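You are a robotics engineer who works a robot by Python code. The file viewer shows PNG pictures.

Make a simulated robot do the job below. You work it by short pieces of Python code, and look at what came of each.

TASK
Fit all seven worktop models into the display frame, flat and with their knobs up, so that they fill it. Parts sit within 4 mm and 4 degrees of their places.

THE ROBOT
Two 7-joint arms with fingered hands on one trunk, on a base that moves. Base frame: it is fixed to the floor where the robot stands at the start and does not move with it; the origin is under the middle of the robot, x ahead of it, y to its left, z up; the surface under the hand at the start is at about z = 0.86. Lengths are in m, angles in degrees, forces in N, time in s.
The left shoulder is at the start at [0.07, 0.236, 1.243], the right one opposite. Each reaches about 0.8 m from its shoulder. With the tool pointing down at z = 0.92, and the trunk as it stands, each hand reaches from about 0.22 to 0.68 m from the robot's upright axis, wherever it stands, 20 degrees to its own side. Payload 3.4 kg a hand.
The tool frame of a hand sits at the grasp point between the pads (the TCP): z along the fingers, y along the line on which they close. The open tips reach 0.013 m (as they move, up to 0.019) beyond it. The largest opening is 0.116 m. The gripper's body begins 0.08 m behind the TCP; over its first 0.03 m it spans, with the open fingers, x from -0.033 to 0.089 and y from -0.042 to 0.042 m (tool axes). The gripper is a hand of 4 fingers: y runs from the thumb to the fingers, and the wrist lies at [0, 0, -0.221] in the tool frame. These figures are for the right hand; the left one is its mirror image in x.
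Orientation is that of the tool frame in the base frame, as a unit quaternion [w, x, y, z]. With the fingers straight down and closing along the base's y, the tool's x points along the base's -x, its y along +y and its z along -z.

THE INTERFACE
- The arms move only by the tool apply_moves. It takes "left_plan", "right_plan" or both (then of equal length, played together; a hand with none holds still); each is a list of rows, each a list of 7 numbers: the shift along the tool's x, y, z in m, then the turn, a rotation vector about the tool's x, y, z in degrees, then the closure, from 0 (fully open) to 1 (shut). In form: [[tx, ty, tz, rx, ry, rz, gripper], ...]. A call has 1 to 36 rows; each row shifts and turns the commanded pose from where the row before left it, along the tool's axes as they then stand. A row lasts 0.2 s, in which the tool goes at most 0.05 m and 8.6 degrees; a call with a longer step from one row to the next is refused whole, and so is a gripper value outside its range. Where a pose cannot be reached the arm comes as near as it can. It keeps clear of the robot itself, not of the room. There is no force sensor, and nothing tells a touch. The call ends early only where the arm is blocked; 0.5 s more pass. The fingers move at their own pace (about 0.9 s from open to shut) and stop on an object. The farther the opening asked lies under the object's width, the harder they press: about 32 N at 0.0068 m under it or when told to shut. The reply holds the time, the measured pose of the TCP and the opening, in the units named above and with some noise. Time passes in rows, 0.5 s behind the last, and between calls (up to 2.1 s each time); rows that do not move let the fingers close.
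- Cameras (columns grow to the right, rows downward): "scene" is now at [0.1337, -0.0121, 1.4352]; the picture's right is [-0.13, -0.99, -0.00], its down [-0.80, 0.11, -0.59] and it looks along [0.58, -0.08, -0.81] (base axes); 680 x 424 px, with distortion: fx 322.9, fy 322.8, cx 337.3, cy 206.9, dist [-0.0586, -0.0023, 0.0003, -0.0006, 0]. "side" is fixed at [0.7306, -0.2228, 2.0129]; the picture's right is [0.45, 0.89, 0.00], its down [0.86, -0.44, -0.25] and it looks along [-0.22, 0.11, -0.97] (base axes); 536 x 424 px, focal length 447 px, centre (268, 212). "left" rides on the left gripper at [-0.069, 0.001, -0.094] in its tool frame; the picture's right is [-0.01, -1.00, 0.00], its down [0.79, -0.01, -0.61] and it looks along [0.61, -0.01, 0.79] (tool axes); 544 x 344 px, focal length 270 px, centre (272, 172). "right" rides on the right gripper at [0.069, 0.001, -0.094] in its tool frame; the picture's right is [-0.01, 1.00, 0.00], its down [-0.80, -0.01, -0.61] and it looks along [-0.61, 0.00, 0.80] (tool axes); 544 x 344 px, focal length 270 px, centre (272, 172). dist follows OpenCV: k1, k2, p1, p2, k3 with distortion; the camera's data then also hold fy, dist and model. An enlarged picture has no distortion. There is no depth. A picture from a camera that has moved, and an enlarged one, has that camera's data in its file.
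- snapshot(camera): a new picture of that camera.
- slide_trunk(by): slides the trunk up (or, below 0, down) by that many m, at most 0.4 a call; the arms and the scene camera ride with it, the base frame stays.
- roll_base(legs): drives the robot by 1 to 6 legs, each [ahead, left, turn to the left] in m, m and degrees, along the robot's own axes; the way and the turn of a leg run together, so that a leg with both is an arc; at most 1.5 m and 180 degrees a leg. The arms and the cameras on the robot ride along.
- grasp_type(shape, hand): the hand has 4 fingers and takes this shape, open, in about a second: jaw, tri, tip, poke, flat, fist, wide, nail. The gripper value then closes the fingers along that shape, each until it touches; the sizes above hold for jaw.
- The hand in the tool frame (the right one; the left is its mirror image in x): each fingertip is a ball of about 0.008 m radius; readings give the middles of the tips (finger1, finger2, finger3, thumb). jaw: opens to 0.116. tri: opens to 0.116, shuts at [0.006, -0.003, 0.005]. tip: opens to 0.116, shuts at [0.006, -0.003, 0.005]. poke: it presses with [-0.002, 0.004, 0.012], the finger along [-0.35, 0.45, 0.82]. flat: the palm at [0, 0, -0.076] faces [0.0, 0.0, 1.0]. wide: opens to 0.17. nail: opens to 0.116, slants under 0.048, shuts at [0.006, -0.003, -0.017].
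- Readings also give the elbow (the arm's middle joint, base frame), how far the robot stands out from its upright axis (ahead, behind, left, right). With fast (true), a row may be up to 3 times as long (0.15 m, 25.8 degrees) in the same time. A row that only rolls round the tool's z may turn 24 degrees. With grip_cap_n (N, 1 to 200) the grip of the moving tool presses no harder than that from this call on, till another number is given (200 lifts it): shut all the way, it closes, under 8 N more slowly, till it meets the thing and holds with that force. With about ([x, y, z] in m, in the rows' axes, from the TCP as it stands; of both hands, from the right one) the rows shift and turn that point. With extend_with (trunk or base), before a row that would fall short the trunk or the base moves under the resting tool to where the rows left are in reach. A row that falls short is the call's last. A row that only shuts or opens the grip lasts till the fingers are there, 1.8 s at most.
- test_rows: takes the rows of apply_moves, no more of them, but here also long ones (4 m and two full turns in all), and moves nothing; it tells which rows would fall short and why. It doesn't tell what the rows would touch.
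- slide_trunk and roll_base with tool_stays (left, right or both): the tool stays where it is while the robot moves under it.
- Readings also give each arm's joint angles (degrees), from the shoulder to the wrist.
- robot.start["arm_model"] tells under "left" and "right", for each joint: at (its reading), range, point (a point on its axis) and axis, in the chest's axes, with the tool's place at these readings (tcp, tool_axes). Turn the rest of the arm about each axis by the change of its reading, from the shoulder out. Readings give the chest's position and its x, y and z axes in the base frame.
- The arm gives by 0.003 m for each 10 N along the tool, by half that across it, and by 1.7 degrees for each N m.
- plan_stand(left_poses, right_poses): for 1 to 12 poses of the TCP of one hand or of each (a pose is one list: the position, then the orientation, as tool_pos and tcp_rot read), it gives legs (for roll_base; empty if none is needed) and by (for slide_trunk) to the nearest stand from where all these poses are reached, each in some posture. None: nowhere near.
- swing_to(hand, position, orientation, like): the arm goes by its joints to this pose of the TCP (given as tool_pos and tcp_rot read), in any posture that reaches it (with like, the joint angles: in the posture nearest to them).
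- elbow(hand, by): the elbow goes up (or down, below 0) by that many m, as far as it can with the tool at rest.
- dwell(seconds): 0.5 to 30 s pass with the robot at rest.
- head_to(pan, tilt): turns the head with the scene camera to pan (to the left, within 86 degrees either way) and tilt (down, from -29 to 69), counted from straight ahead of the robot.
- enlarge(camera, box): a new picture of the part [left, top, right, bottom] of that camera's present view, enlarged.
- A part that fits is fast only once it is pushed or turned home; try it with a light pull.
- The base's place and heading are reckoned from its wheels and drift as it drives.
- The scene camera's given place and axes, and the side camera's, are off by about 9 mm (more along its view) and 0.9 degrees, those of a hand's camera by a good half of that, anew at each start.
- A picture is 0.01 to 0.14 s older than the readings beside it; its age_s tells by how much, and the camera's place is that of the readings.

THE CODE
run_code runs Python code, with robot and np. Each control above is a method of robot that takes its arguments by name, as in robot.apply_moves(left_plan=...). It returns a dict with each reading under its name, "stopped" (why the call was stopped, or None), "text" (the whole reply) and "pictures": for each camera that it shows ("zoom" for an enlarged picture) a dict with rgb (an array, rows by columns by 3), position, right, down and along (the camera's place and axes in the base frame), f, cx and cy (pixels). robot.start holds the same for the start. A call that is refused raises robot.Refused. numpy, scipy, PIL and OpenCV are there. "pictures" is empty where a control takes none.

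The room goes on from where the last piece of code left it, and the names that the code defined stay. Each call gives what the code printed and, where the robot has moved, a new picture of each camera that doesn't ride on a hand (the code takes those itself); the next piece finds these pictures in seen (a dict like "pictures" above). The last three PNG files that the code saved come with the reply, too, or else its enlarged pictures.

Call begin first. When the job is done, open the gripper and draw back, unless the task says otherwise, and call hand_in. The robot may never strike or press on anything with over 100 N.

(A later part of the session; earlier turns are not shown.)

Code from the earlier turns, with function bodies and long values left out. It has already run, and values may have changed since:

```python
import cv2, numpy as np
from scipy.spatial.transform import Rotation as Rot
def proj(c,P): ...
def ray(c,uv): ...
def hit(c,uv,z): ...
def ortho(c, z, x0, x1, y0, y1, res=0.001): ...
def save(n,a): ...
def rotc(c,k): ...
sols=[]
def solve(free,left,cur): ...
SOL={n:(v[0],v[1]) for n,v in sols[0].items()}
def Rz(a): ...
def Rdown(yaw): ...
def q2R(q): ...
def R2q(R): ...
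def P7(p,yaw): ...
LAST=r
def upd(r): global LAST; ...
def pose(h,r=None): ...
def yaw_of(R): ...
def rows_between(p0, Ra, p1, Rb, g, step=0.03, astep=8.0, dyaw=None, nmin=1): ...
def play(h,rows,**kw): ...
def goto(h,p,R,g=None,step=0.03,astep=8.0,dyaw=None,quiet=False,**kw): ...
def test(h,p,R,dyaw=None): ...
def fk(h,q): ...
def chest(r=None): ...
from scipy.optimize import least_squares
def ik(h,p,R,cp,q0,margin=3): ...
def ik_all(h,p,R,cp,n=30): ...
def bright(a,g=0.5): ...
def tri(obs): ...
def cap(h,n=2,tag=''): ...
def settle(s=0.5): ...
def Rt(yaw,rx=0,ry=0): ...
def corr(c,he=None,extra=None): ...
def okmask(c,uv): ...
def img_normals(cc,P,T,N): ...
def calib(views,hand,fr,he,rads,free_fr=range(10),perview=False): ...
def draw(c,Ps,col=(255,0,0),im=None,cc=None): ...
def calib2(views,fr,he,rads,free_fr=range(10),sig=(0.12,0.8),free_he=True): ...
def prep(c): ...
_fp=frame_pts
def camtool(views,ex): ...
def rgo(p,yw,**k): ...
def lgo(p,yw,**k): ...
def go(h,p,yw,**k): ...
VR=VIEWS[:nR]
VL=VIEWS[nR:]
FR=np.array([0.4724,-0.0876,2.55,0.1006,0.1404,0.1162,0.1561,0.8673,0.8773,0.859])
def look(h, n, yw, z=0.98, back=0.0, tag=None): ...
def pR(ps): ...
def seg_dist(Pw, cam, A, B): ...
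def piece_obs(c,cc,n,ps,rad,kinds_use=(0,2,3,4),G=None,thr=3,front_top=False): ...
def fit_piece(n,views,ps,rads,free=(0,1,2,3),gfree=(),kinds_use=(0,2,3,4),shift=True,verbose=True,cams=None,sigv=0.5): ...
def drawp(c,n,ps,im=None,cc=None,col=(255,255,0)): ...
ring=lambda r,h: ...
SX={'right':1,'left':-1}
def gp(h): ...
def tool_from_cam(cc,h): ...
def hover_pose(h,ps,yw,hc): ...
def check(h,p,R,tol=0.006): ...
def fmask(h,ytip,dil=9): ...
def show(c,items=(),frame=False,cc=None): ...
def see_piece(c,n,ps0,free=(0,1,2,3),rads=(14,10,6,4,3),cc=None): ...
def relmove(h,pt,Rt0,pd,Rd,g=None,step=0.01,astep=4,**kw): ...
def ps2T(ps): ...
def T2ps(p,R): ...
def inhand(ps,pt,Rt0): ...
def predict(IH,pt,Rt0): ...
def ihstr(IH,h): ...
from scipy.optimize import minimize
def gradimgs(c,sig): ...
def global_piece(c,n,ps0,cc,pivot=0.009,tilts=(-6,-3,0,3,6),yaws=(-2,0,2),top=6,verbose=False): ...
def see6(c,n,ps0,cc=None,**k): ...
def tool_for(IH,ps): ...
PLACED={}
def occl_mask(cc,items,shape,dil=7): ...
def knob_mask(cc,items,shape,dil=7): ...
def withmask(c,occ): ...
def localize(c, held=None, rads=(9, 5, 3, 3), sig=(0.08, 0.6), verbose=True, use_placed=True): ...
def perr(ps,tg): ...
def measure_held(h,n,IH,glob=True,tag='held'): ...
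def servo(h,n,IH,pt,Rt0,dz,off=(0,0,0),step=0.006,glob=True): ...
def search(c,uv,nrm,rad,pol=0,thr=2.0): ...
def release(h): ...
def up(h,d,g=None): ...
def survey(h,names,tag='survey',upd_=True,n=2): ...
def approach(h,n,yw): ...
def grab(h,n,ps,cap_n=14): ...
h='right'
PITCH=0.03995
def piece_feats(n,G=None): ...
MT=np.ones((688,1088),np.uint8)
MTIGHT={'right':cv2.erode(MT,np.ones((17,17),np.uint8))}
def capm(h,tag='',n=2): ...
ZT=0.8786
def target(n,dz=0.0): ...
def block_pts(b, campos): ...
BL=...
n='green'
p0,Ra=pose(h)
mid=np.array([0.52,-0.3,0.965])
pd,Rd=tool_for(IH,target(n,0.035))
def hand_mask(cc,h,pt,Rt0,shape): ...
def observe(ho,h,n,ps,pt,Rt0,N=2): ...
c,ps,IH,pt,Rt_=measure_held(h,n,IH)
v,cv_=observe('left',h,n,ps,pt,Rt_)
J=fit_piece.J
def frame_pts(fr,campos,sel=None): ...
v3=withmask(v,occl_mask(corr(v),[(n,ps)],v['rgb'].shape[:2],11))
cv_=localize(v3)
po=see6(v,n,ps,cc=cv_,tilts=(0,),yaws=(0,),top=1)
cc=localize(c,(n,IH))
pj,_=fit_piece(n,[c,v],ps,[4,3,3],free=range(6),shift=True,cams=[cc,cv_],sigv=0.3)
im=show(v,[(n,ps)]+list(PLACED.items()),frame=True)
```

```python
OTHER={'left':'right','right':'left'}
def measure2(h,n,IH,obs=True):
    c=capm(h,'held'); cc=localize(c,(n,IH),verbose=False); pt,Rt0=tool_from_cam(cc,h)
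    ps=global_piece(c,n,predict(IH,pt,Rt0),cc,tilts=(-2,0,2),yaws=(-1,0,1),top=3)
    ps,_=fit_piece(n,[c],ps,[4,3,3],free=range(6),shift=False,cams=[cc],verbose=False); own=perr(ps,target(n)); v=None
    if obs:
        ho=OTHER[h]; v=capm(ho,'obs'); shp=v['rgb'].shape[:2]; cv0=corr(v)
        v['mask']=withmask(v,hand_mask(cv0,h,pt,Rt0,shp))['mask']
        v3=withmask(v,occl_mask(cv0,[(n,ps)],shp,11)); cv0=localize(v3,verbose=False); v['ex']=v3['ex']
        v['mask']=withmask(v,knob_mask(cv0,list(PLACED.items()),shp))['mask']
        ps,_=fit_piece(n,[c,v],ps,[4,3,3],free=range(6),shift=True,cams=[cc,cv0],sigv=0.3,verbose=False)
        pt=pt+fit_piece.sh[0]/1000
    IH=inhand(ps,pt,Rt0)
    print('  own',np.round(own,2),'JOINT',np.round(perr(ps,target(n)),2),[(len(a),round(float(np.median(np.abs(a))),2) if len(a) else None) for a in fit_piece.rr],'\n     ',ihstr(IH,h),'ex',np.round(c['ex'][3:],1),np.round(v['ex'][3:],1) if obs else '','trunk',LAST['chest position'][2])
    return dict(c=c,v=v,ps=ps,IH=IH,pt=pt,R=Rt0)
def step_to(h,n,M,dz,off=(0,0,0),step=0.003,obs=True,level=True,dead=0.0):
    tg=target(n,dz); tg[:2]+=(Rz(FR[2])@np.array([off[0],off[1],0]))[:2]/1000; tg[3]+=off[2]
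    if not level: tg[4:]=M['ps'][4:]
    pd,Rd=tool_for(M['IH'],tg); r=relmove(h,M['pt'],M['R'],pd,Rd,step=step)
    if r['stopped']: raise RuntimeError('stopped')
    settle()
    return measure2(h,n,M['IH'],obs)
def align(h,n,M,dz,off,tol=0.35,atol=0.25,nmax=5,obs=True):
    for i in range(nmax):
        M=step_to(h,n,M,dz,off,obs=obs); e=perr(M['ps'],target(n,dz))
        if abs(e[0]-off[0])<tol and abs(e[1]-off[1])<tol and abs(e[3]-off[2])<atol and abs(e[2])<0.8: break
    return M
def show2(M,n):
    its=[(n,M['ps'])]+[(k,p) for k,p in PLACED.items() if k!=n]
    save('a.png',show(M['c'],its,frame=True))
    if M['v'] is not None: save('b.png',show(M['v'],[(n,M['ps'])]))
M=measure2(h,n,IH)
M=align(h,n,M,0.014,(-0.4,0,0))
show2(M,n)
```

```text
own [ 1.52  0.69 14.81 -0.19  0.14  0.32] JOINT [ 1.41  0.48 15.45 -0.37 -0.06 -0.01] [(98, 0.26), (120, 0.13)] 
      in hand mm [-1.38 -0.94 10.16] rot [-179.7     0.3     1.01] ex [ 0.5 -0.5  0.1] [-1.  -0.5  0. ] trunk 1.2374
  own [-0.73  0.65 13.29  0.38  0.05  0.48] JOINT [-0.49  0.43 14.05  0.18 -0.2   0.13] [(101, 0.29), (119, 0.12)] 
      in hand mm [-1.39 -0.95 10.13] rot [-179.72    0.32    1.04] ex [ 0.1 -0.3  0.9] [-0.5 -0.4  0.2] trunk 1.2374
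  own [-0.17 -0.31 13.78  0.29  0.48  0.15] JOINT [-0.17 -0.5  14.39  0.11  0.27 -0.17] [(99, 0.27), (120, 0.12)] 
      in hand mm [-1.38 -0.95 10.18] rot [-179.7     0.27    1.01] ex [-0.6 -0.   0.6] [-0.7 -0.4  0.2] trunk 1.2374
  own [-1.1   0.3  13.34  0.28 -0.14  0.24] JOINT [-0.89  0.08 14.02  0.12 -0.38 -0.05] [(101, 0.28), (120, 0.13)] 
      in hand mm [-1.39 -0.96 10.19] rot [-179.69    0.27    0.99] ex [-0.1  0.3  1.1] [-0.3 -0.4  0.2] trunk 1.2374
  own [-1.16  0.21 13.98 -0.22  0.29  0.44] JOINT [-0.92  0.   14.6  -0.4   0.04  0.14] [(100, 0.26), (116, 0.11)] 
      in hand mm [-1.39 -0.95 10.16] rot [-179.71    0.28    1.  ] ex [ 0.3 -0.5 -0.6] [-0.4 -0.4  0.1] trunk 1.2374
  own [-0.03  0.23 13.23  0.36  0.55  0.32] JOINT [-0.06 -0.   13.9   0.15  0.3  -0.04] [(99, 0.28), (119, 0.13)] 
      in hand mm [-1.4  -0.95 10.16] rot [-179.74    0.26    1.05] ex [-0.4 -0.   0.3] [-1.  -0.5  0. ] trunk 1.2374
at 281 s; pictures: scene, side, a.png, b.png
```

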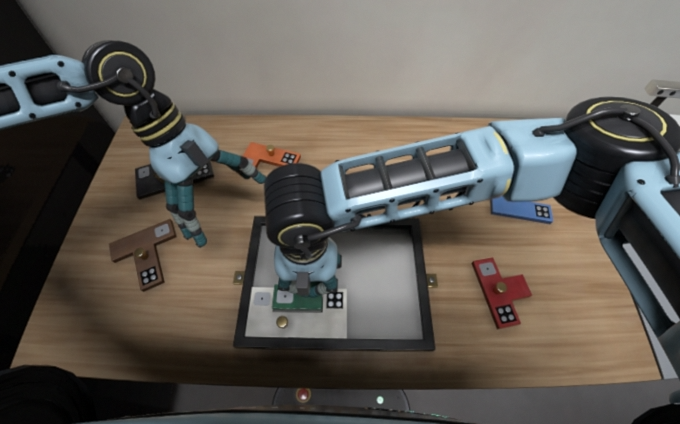

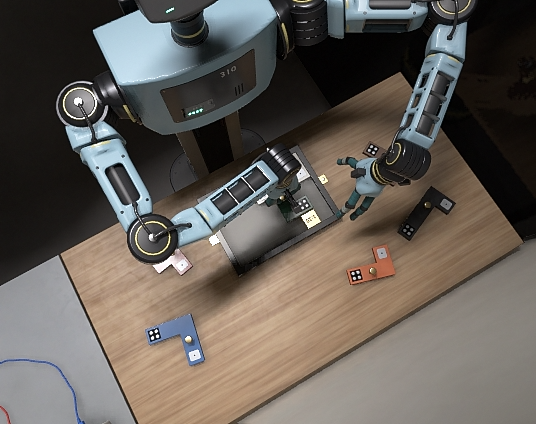

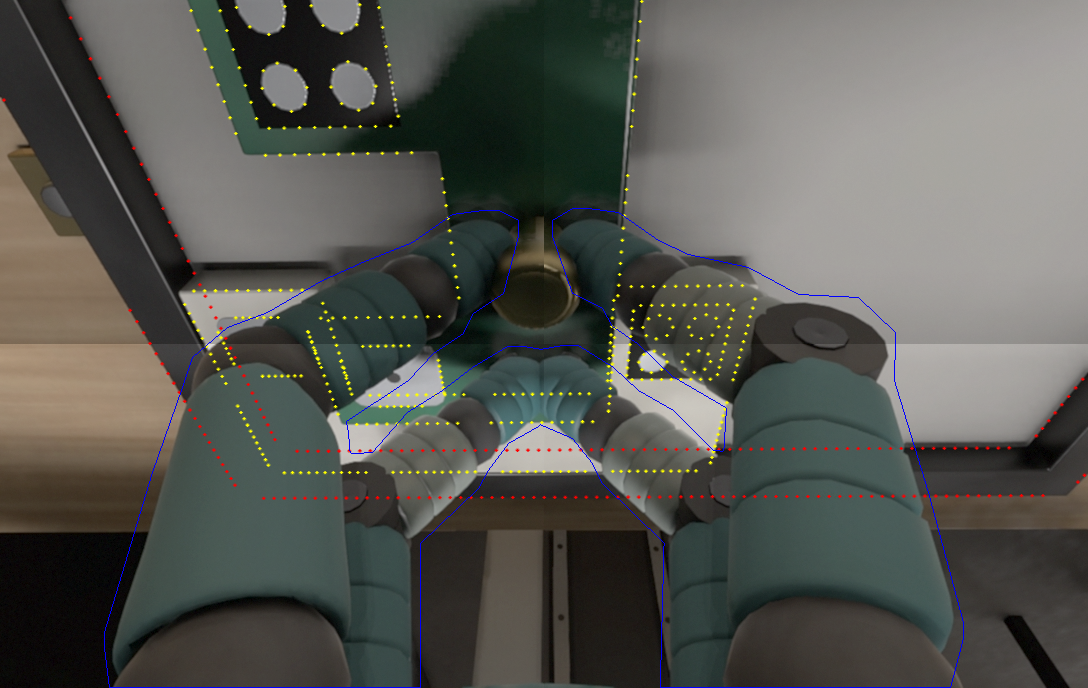

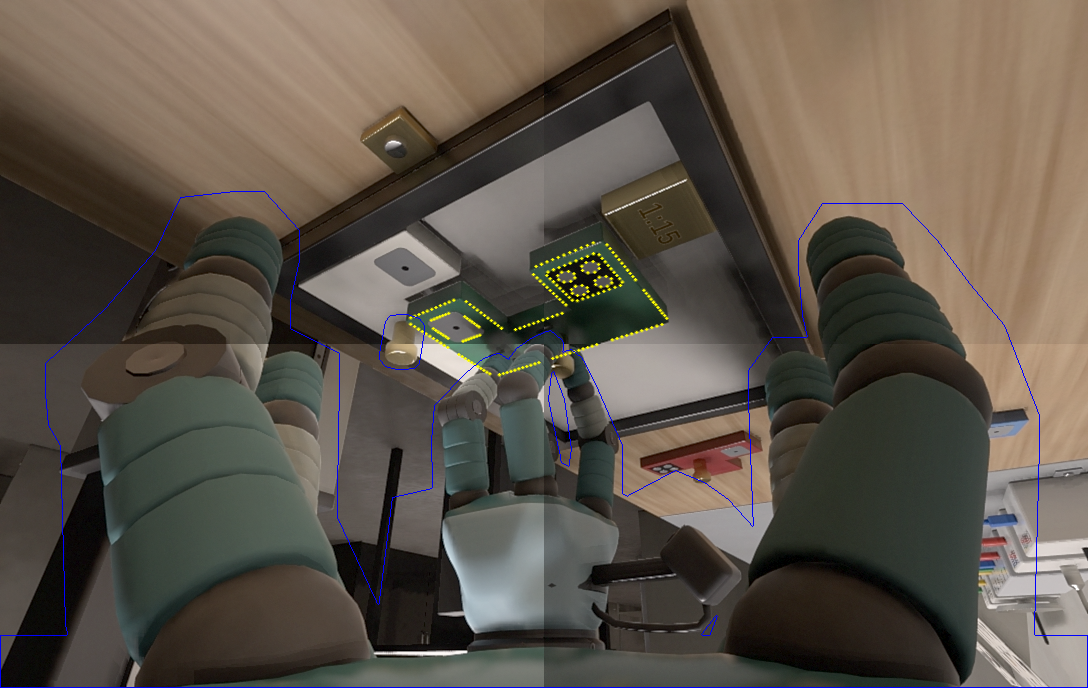

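```python
M=step_to(h,n,M,0.009,(-0.3,0,0.05),step=0.002)
def entered(M,IH0,lim=1.0):
    d=np.degrees(np.linalg.norm(Rot.from_matrix(M['IH'][1]@IH0[1].T).as_rotvec())); print('  in-hand change deg',round(d,2),'mm',np.round((M['IH'][0]-IH0[0])*1000,2)); return d<lim
if entered(M,IH):
    M=step_to(h,n,M,0.004,(-0.3,0,0.05),step=0.002)
    entered(M,IH)
show2(M,n)
```

```text
own [0.43 0.55 8.55 0.38 0.49 0.51] JOINT [0.25 0.36 9.2  0.17 0.26 0.15] [(99, 0.35), (123, 0.12)] 
      in hand mm [-1.38 -0.99 10.29] rot [-179.69   -0.09    0.89] ex [ 0.1  0.2 -0.5] [-1.  -0.5 -0. ] trunk 1.2374
  in-hand change deg 0.31 mm [ 0.01  0.12 -0.44]
  own [-0.67 -0.43  3.33  0.24  0.32  0.32] JOINT [-0.61 -0.62  4.    0.07  0.07  0.02] [(100, 0.38), (125, 0.13)] 
      in hand mm [-1.44 -1.15 10.4 ] rot [-179.75   -0.28    0.7 ] ex [0.6 0.1 0.8] [-0.7 -0.4  0.2] trunk 1.2374
  in-hand change deg 0.44 mm [-0.05 -0.05 -0.33]
at 284 s; pictures: scene, side, a.png, b.png
```

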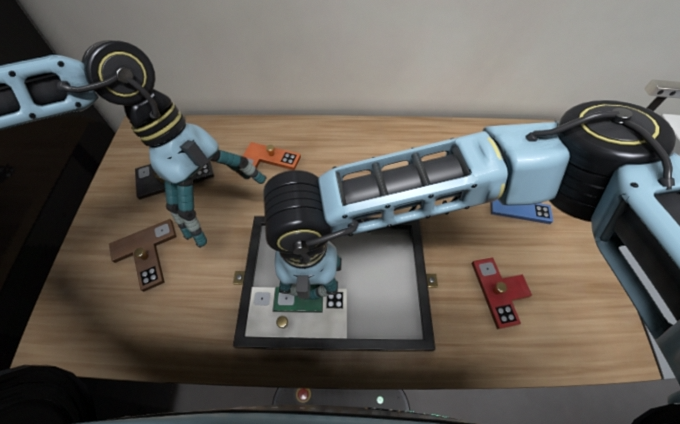

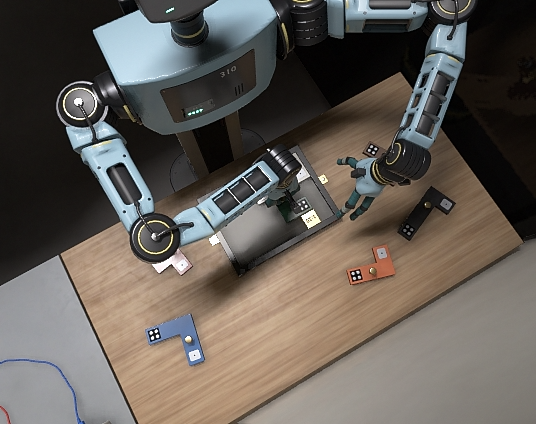

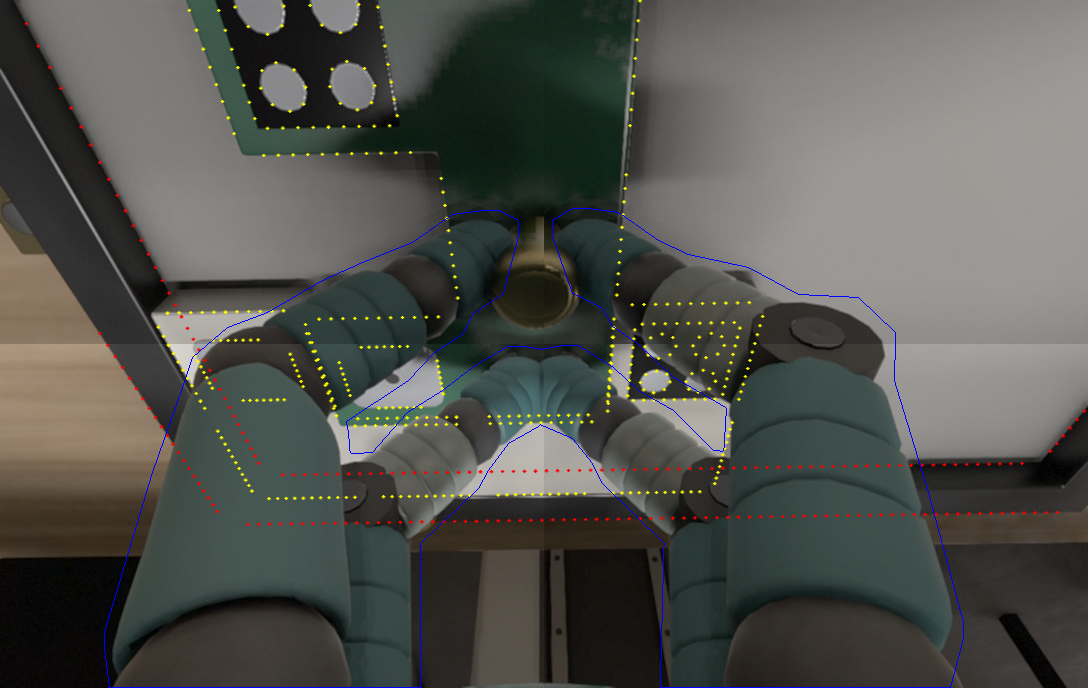

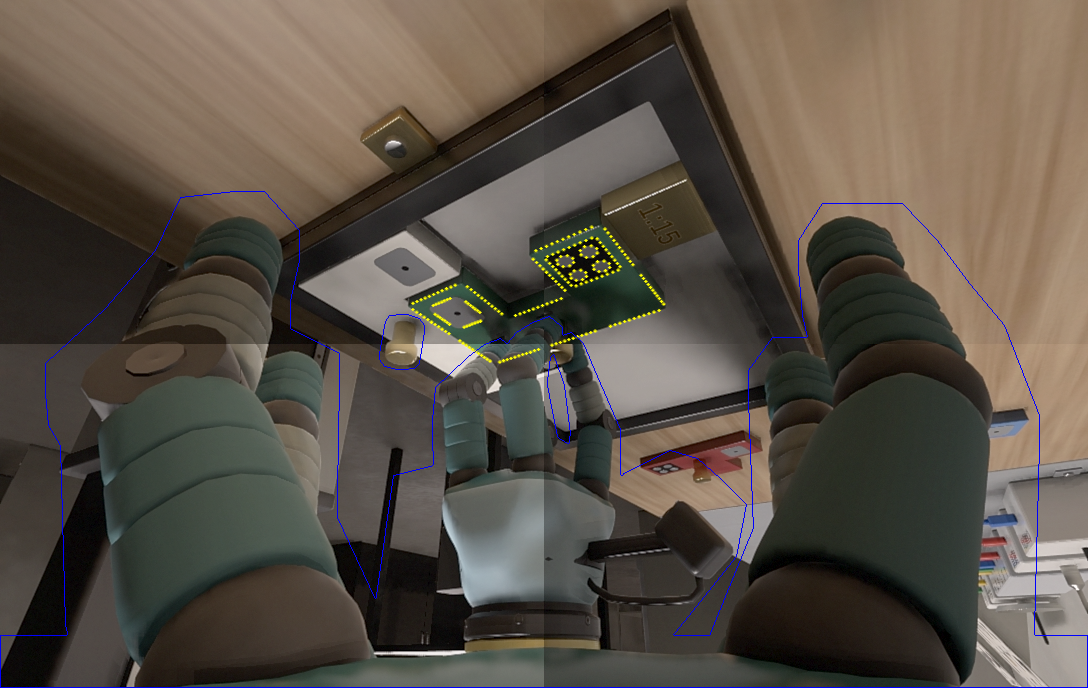

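```python
def finish(h,n,M,off,tol=0.4,nmax=3):
    for i in range(nmax):
        M=step_to(h,n,M,0.0008,off,step=0.002); e=perr(M['ps'],target(n))
        if abs(e[0]-off[0])<tol and abs(e[1]-off[1])<tol and abs(e[3]-off[2])<0.3 and e[2]<1.3: break
    return M
M=finish(h,n,M,(-0.3,0,0))
assert perr(M['ps'],target(n))[2]<1.6
release(h)
PLACED[n]=np.r_[M['ps'][:2],ZT,M['ps'][3],0,0]
up(h,0.045)
lgo([0.58,0.17,1.03],60)
def survey(h,names=None,tag='survey',N=2,zfree=True):
    c=capm(h,tag,N); out={}; cc=localize(c,use_placed=False)
    c2=withmask(c,knob_mask(cc,list(PLACED.items()),c['rgb'].shape[:2]))
    for n in names or list(PLACED):
        ps=PLACED[n]
        ps,_=fit_piece(n,[c2],ps,[5,4,3],free=(0,1,2,3) if zfree else (0,1,3),shift=False,cams=[cc],verbose=False,kinds_use=(2,3,4) if len(PLACED)>3 else (0,2,3,4))
        print('  ',n,'n',len(fit_piece.rr[0]),'med',np.round(np.median(np.abs(fit_piece.rr[0])),2) if len(fit_piece.rr[0]) else None,'vs place',np.round(perr(ps,target(n))[:4],2)); out[n]=ps
    return c,out
rgo([0.48,-0.06,1.0],182,g=0.0,ry=20); settle()
c,o=survey(h)
save('a.png',show(c,list(o.items()),frame=True))
```

```text
own [-0.11  0.21 -0.49  0.26  0.31  0.42] JOINT [-0.21  0.24 -0.23  0.13  0.18  0.16] [(97, 0.54), (126, 0.26)] 
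      in hand mm [-1.54 -1.36 10.82] rot [-179.69   -0.4     0.59] ex [-0.4 -0.2  0.4] [-0.6 -0.5  0.1] trunk 1.2374
open 0.0325 [[0.0194, 0.0237, 0.0053], [-0.0189, 0.024, 0.0052], [-0.0188, -0.0241, 0.0055], [0.0189, -0.0248, 0.004]]
right at [ 0.4519 -0.0483  0.9403] err mm [-1.6  1.5  0.7] rot err [0.   0.   0.11] j [82.5, 5.6, -98.1, 108.6, -99.4, 84.0, 11.5] w 0.0325
left at [0.5799 0.169  1.0305] err mm [-0.1 -1.   0.5] rot err [ 0.04  0.16 -0.16] j [119.6, 67.3, -120.7, 116.4, -81.5, 82.5, 15.7] w 0.1159
right at [ 0.4795 -0.0599  1.0003] err mm [-0.5  0.1  0.3] rot err [-0.09  0.08 -0.15] j [93.0, 5.4, -97.3, 120.1, -109.4, 90.4, 23.7] w 0.116
  loc [ 0.05  0.01 -0.09  0.09  1.08  0.7 ] {'frame': [46, 0, 0, 47, 28, 20, 18, 19, 0, 15]} med 0.08 sd [0.25 0.29 0.08]
   white n 133 med 0.17 vs place [-0.58 -0.21  0.31  0.22]
   green n 187 med 0.29 vs place [-0.37 -0.16  0.32 -0.63]
at 293 s; pictures: scene, side, a.png
```

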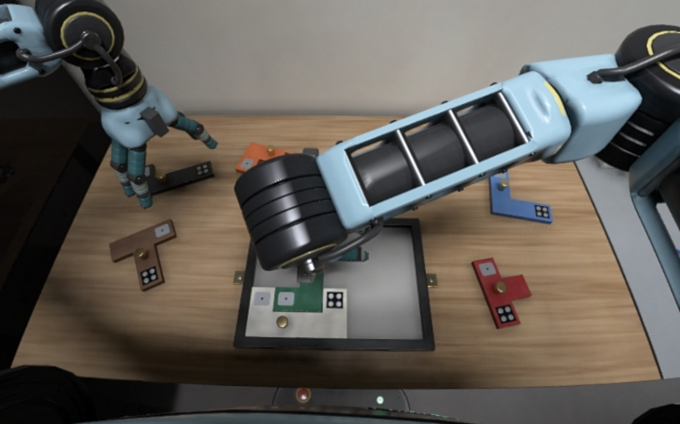

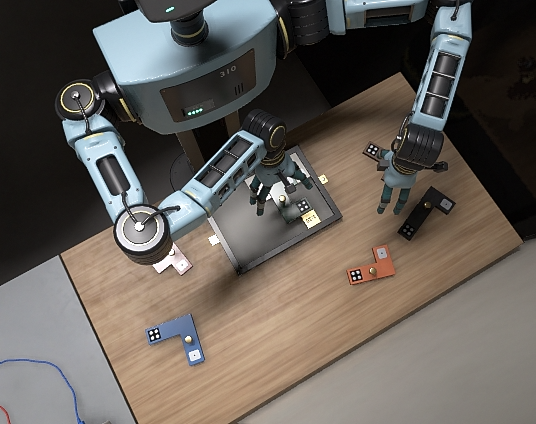

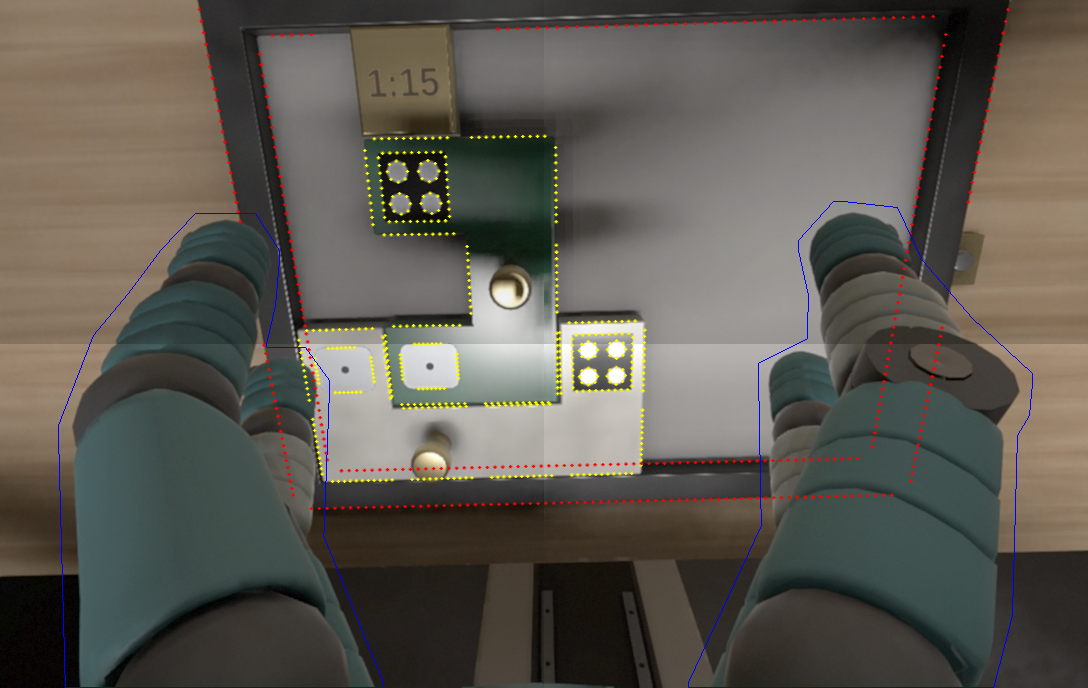

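```python
for k,p_ in o.items(): PLACED[k]=np.r_[p_[:2],ZT,p_[3],0,0]
rgo([0.56,-0.30,1.02],120)
A=np.float32([[-0.965,0,544+0.965*543.5],[0,0.965,228*(1-0.965)+2]])
MTIGHT['left']=cv2.erode(cv2.warpAffine(MT,A,(1088,688),flags=cv2.INTER_NEAREST,borderValue=1),np.ones((19,19),np.uint8)); MTIGHT['left'][635:]=0
h='left'; n='orange'
c,ps,pt,Rt_=approach(h,n,31)
im=show(c,[(n,ps)]); im=draw(c,np.array(LAST[h+'_fingertips'])@Rt_.T+pt,(255,0,0),im); save('a.png',im)
print(LAST['stands out'])
```

```text
right at [ 0.5597 -0.3016  1.0168] err mm [-0.3 -1.6 -3.2] rot err [ 0.2  -0.11 -0.1 ] j [89.2, 56.4, -89.6, 120.9, -90.7, 89.7, 34.3] w 0.116
left at [0.7244 0.0583 0.9523] err mm [-0.3 -0.3  2.2] rot err [ 0.36 -0.02 -0.04] j [96.7, 28.0, -113.9, 71.1, -77.4, 72.5, -18.6] w 0.0323
left at [0.7247 0.0606 0.9169] err mm [ 0.   2.  -0.2] rot err [-0.33 -0.09  0.21] j [93.1, 26.8, -115.7, 68.6, -77.7, 68.1, -19.7] w 0.0331
orange [0.739  0.0688 0.8703] [-14.18   0.     0.  ] {} med [(74, 0.49)]
orange [0.7415 0.0679 0.8713] [-14.05   0.     0.  ] {} med [(51, 0.39)]
  knob vs grip point [ 1.23 -0.93 13.69]
orange [0.7402 0.0667 0.8706] [-14.2   0.    0. ] {} med [(53, 0.42)]
  knob vs grip point [-0.16 -0.03 10.59]
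[0.655, 0.263, 0.402, 0.51]
at 303 s; pictures: scene, side, a.png
```

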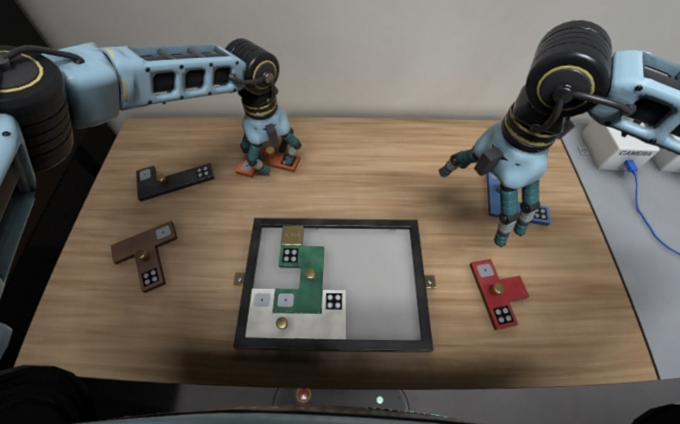

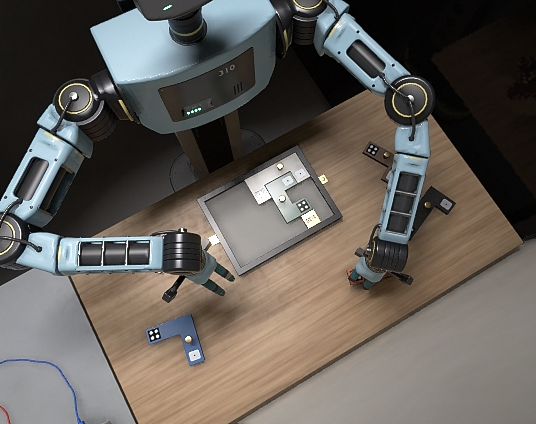

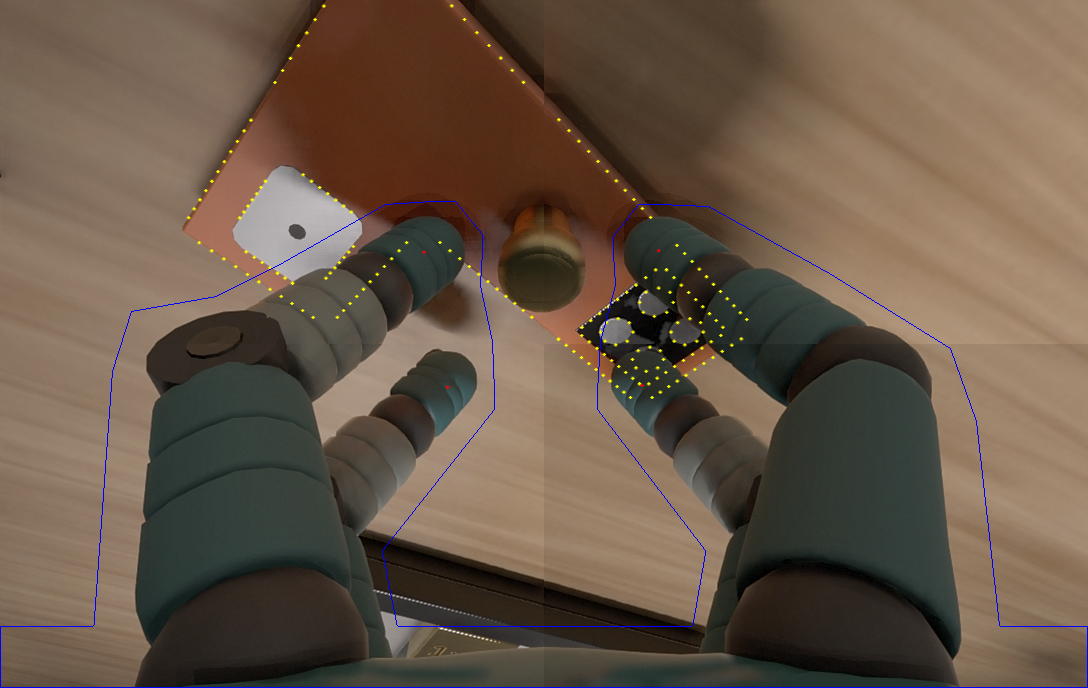

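```python
c,ps,IH=grab(h,n,ps)
save('a.png',show(c,[(n,ps)]))
```

```text
tips [[-0.0187, 0.0108, 0.002], [0.0188, 0.0051, 0.0033], [0.0185, -0.0058, 0.0041], [-0.0192, -0.0141, 0.0036]]
orange [0.7418 0.0672 0.8692] [-12.56  -1.43   1.02] {} med [(72, 0.34)]
   in hand mm [-0.8  -0.97 11.05] rot [-43.25  -1.01   1.48]
orange [0.7415 0.0662 0.8893] [-12.38  -1.27   2.09] {} med [(69, 0.31)]
   in hand mm [-0.63 -1.04  9.85] rot [-43.19  -0.19   2.16] [[-0.0183, 0.0105, 0.0039], [0.0188, 0.0051, 0.0033], [0.0185, -0.0058, 0.0041], [-0.0191, -0.0129, 0.0029]]
at 307 s; pictures: scene, side, a.png
```

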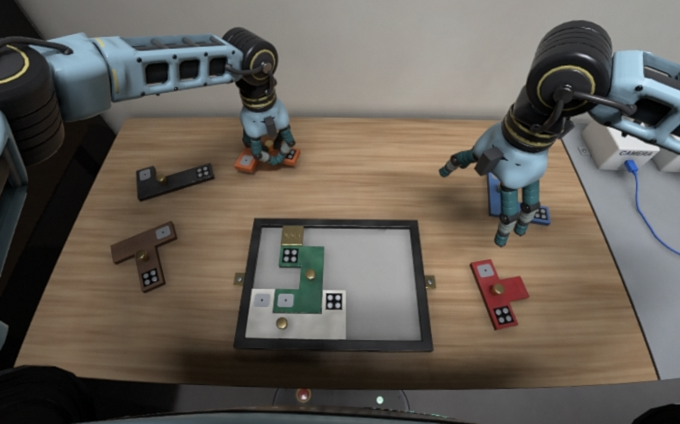

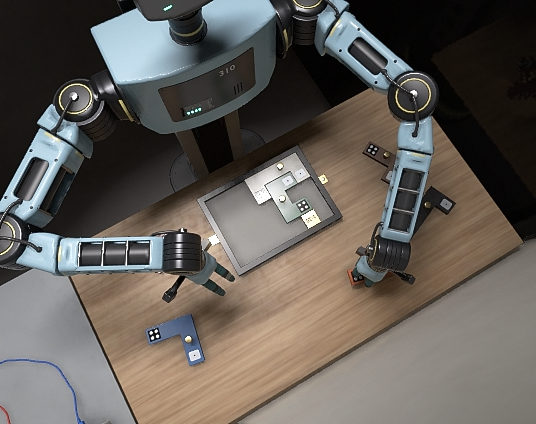

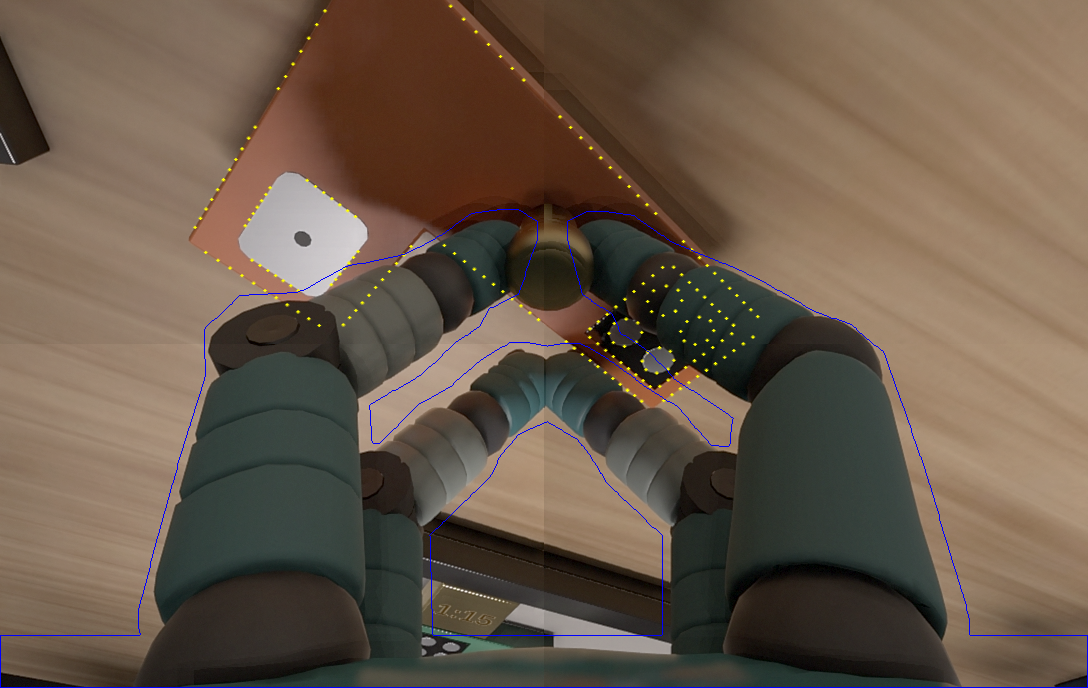

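```python
MTIGHT['left']=np.roll(MTIGHT['left'],3,axis=1)
GRID={}
for k,v_ in sols[0].items():
    for rc in v_[2]: GRID[rc]=k
def gaps(n,off,placed=None):
    placed=PLACED if placed is None else placed
    P_=PITCH*1000; cx=lambda rc: np.array([(2-rc[0])*P_,(3-rc[1])*P_]); out=[]
    def disp(k,o,p):
        d=p-cx(SOL[k][1]); a=np.radians(o[2]); return np.array([o[0]-a*d[1],o[1]+a*d[0]])
    for rc in sols[0][n][2]:
        for d in [(1,0),(-1,0),(0,1),(0,-1)]:
            nb=(rc[0]+d[0],rc[1]+d[1]); k=GRID.get(nb)
            if k==n: continue
            nn=-np.array(d,float); tt=np.array([-nn[1],nn[0]])
            for s in (-0.48,0.48):
                p=cx(rc)+nn*P_/2+tt*s*P_; own=disp(n,off,p)@nn
                if nb==(0,1): g=0.5+0.7; k='block'
                elif k is None: g=0.5+0.8; k='wall'
                elif k in placed: e=perr(placed[k],target(k)); g=1.0+disp(k,(e[0],e[1],e[3]),p)@nn
                else: g=1.0; k='('+k+')'
                out.append((k+{(1,0):' near',(-1,0):' far',(0,1):' right',(0,-1):' left'}[d],g-own))
    return out
def best_off(n,free_bonus=0.0):
    f=lambda o: np.log(np.sum([np.exp(-6*(g+(free_bonus if k[0]=='(' else 0))) for k,g in gaps(n,o)]))
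    o=minimize(f,np.zeros(3),method='Nelder-Mead',options=dict(initial_simplex=np.vstack([np.zeros(3),0.3*np.eye(3)]))).x
    d={}
    for k,g in gaps(n,o): d[k]=min(d.get(k,9),round(float(g),2))
    print(n,'best off',np.round(o,2),d); return tuple(o)
off=best_off(n)
def carry(h,n,IH,via=None,dz=0.035):
    p0,Ra=pose(h); goto(h,np.r_[p0[:2],0.965],Ra,step=0.012)
    pd,Rd=tool_for(IH,target(n,0.07)); lo=-50 if h=='right' else -150
    wrap=lambda a:(a-lo)%360+lo
    p0,Ra=pose(h); dy=wrap(yaw_of(Rd))-wrap(yaw_of(Ra))
    if via is not None:
        Rm=Rz(dy*via[1])@Ra; mid=np.r_[via[0],0.965]; goto(h,mid,Rm,dyaw=dy*via[1],step=0.02,astep=5); check(h,mid,Rm); dy*=1-via[1]
    goto(h,pd,Rd,dyaw=dy,step=0.02,astep=5); check(h,pd,Rd)
    pd,Rd=tool_for(IH,target(n,dz)); goto(h,pd,Rd,step=0.012); check(h,pd,Rd); settle()
carry(h,n,IH)
print(test('right',[0.55,-0.14,0.985],Rt(110,0,-15)))
rgo([0.55,-0.14,0.985],110,ry=-15); settle()
M=measure2(h,n,IH)
show2(M,n)
```

```text
orange best off [ 0.06 -0.06 -0.05] {'green right': 0.95, 'wall left': 1.34, '(wall) left': 1.0, 'white near': 1.7, 'green near': 0.77, 'green far': 0.85, 'wall far': 1.26, '(wall) far': 0.92, 'block right': 1.09}
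left at [0.724  0.057  0.9671] err mm [1.2 1.9 2.1] rot err [0. 0. 0.] j [97.9, 28.3, -113.4, 71.8, -76.8, 73.8, -18.8] w 0.0086
left at [0.5204 0.0191 0.9621] err mm [-0.3 -0.  -0.1] rot err [ 0.05 -0.03 -0.04] j [112.4, 39.8, -124.7, 124.4, -85.0, 65.8, 123.9] w 0.0085
left at [0.5213 0.0206 0.925 ] err mm [ 0.6  1.5 -2.2] rot err [ 0.05 -0.03 -0.04] j [107.8, 38.1, -127.2, 122.3, -90.2, 62.3, 125.3] w 0.0086
every row is in reach
right fingertips at the last pose, as now bent (base frame): [[0.494, -0.178, 0.976], [0.482, -0.144, 0.986], [0.606, -0.099, 0.985], [0.618, -0.133, 0.976]]
right at [ 0.5503 -0.1395  0.9838] err mm [ 0.3  0.5 -1.2] rot err [-0.48  0.06  0.15] j [81.3, 33.6, -88.7, 109.6, -89.6, 77.1, 54.6] w 0.116
  own [-0.67  1.17 32.81 -0.89 -1.93  0.26] JOINT [-0.76  1.24 33.1  -0.9  -1.48  0.43] [(67, 0.26), (85, 0.2)] 
      in hand mm [-1.18 -1.29  9.62] rot [-44.15   1.02   2.68] ex [0.1 0.1 0.3] [0.4 0.1 0.1] trunk 1.2446
at 317 s; pictures: scene, side, a.png, b.png
```

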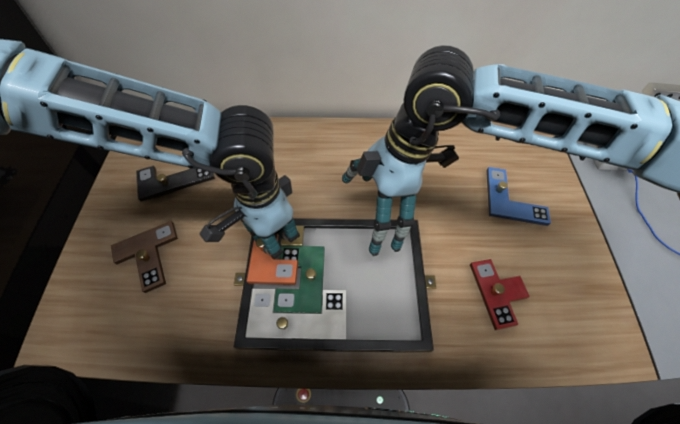

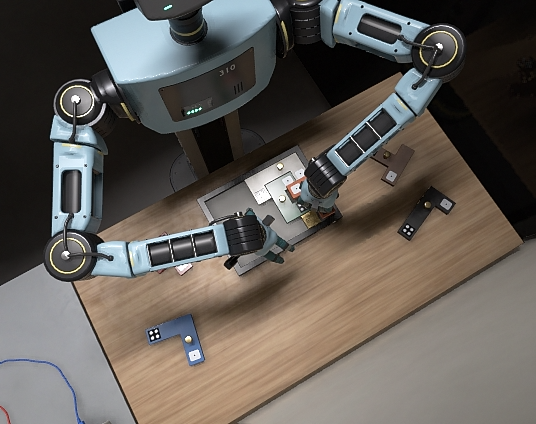

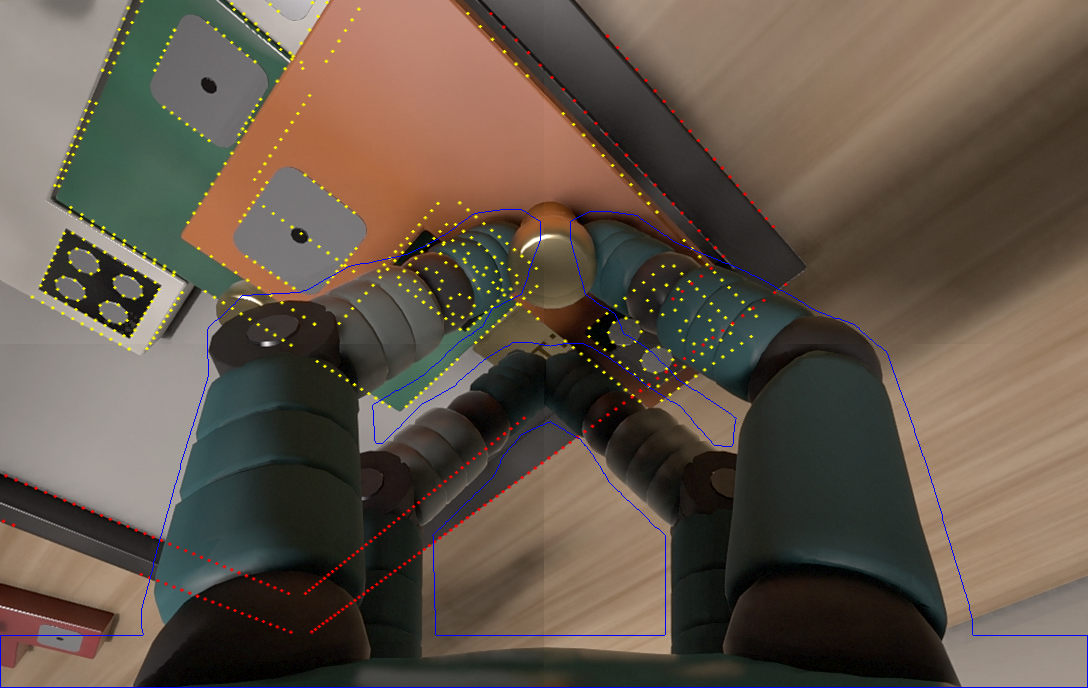

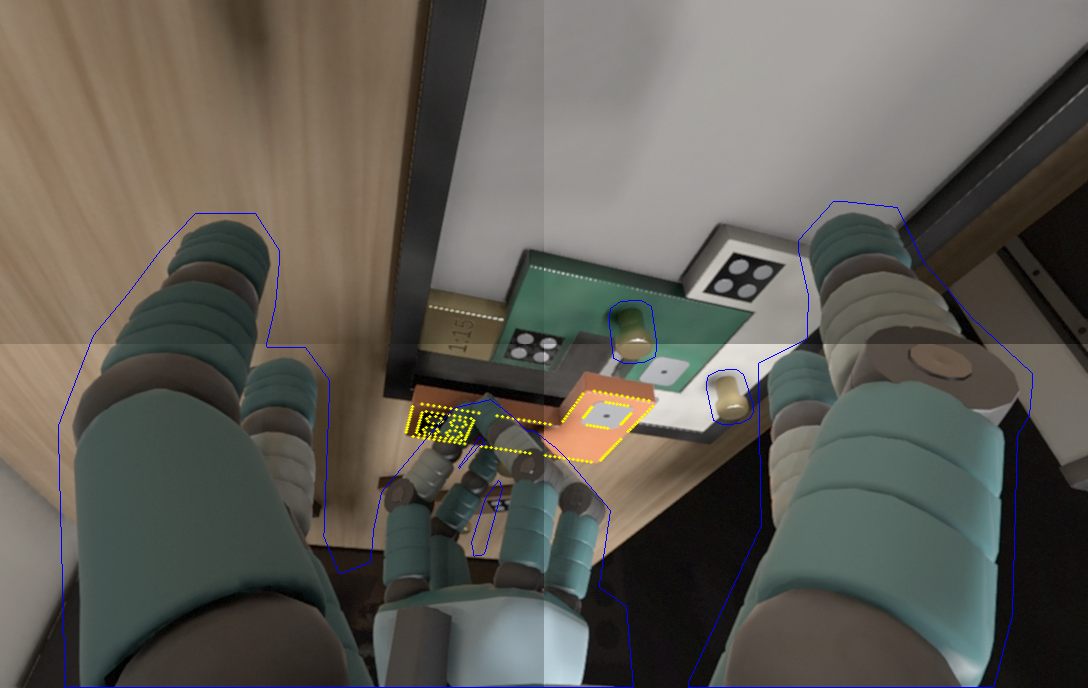

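```python
def gaps(n,off,placed=None):
    placed=PLACED if placed is None else placed
    P_=PITCH*1000; cx=lambda rc: np.array([(2-rc[0])*P_,(3-rc[1])*P_]); out=[]
    def disp(k,o,p):
        d=p-cx(SOL[k][1]); a=np.radians(o[2]); return np.array([o[0]-a*d[1],o[1]+a*d[0]])
    for rc in sols[0][n][2]:
        for d in [(1,0),(-1,0),(0,1),(0,-1)]:
            nb=(rc[0]+d[0],rc[1]+d[1]); k=GRID.get(nb)
            if k==n: continue
            nn=-np.array(d,float); tt=np.array([-nn[1],nn[0]])
            for s in (-0.48,0.48):
                p=cx(rc)+nn*P_/2+tt*s*P_; own=disp(n,off,p)@nn
                if nb==(0,1): g=0.5+0.7; lab='block'
                elif k is None: g=0.5+0.8; lab='wall'
                elif k in placed: e=perr(placed[k],target(k)); g=1.0+disp(k,(e[0],e[1],e[3]),p)@nn; lab=k
                else: g=1.0; lab='('+k+')'
                out.append((lab+{(1,0):' near',(-1,0):' far',(0,1):' right',(0,-1):' left'}[d],g-own))
    return out
off=best_off(n)
M=step_to(h,n,M,0.017,off,step=0.005)
M=align(h,n,M,0.0142,off,tol=0.4,atol=0.3)
IH0=M['IH']
M=step_to(h,n,M,0.010,off,step=0.002)
ok=entered(M,IH0)
if ok:
    M=step_to(h,n,M,0.006,off,step=0.002); ok=entered(M,IH0)
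show2(M,n)
```

```text
orange best off [ 0.15  0.04 -0.15] {'green right': 1.15, 'wall left': 1.11, 'white near': 1.75, 'green near': 0.82, 'green far': 0.86, 'wall far': 1.1, 'block right': 1.08}
  own [-0.09  0.19 17.71 -0.24 -0.96 -0.25] JOINT [-0.11  0.21 17.93 -0.28 -0.42  0.  ] [(66, 0.32), (83, 0.14)] 
      in hand mm [-1.2  -1.3   9.68] rot [-44.15   1.1    2.73] ex [-0.5 -0.1 -0.4] [-0.2  0.7 -0.1] trunk 1.2446
  own [ 0.88 -0.84 14.62  0.34 -0.35 -0.34] JOINT [ 0.89 -0.62 14.73  0.25  0.05 -0.05] [(66, 0.31), (79, 0.14)] 
      in hand mm [-1.26 -1.3   9.64] rot [-44.12   1.07   2.74] ex [-0.1  0.   0.3] [-0.2  0.6 -0.1] trunk 1.2446
  own [ 0.06  0.65 13.58 -0.19 -0.89  0.13] JOINT [ 0.02  0.56 13.84 -0.25 -0.09  0.48] [(67, 0.3), (81, 0.14)] 
      in hand mm [-1.21 -1.27  9.67] rot [-44.12   1.07   2.83] ex [-0.9  0.2  0.2] [-0.2  0.6  0. ] trunk 1.2446
  own [-0.69 -0.11 13.51 -0.17 -0.46 -0.47] JOINT [-0.68 -0.13 13.8  -0.26  0.33 -0.05] [(68, 0.28), (79, 0.13)] 
      in hand mm [-1.23 -1.3   9.7 ] rot [-44.14   1.1    2.82] ex [-0.3 -0.1  0.1] [-0.2  0.7 -0. ] trunk 1.2433
  own [ 0.48 -0.22 14.51 -0.1  -0.5  -0.33] JOINT [ 0.51 -0.15 14.68 -0.18 -0.07 -0.03] [(67, 0.29), (80, 0.12)] 
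      in hand mm [-1.28 -1.29  9.58] rot [-44.09   1.06   2.68] ex [ 0.4 -0.3 -0.4] [-0.2  0.7 -0.1] trunk 1.2433
  own [ 0.61 -0.14  9.94 -0.24 -0.63 -0.34] JOINT [ 0.58 -0.02 10.17 -0.28 -0.23 -0.14] [(67, 0.26), (79, 0.21)] 
      in hand mm [-1.23 -1.33  9.67] rot [-44.17   1.13   2.81] ex [ 0.3 -0.4  0.1] [-0.2  0.6  0. ] trunk 1.2433
  in-hand change deg 0.17 mm [ 0.05 -0.03  0.09]
  own [ 1.05  0.39  6.11 -0.65 -0.04  0.58] JOINT [ 0.74  0.26  5.96 -0.17  0.34  0.04] [(69, 0.44), (74, 0.23)] 
      in hand mm [-1.3 -1.3  9.6] rot [-44.53   1.18   2.62] ex [ 0.6 -0.  -0.5] [-0.2  0.6  0.1] trunk 1.2433
  in-hand change deg 0.45 mm [-0.02 -0.01  0.02]
at 326 s; pictures: scene, side, a.png, b.png
```

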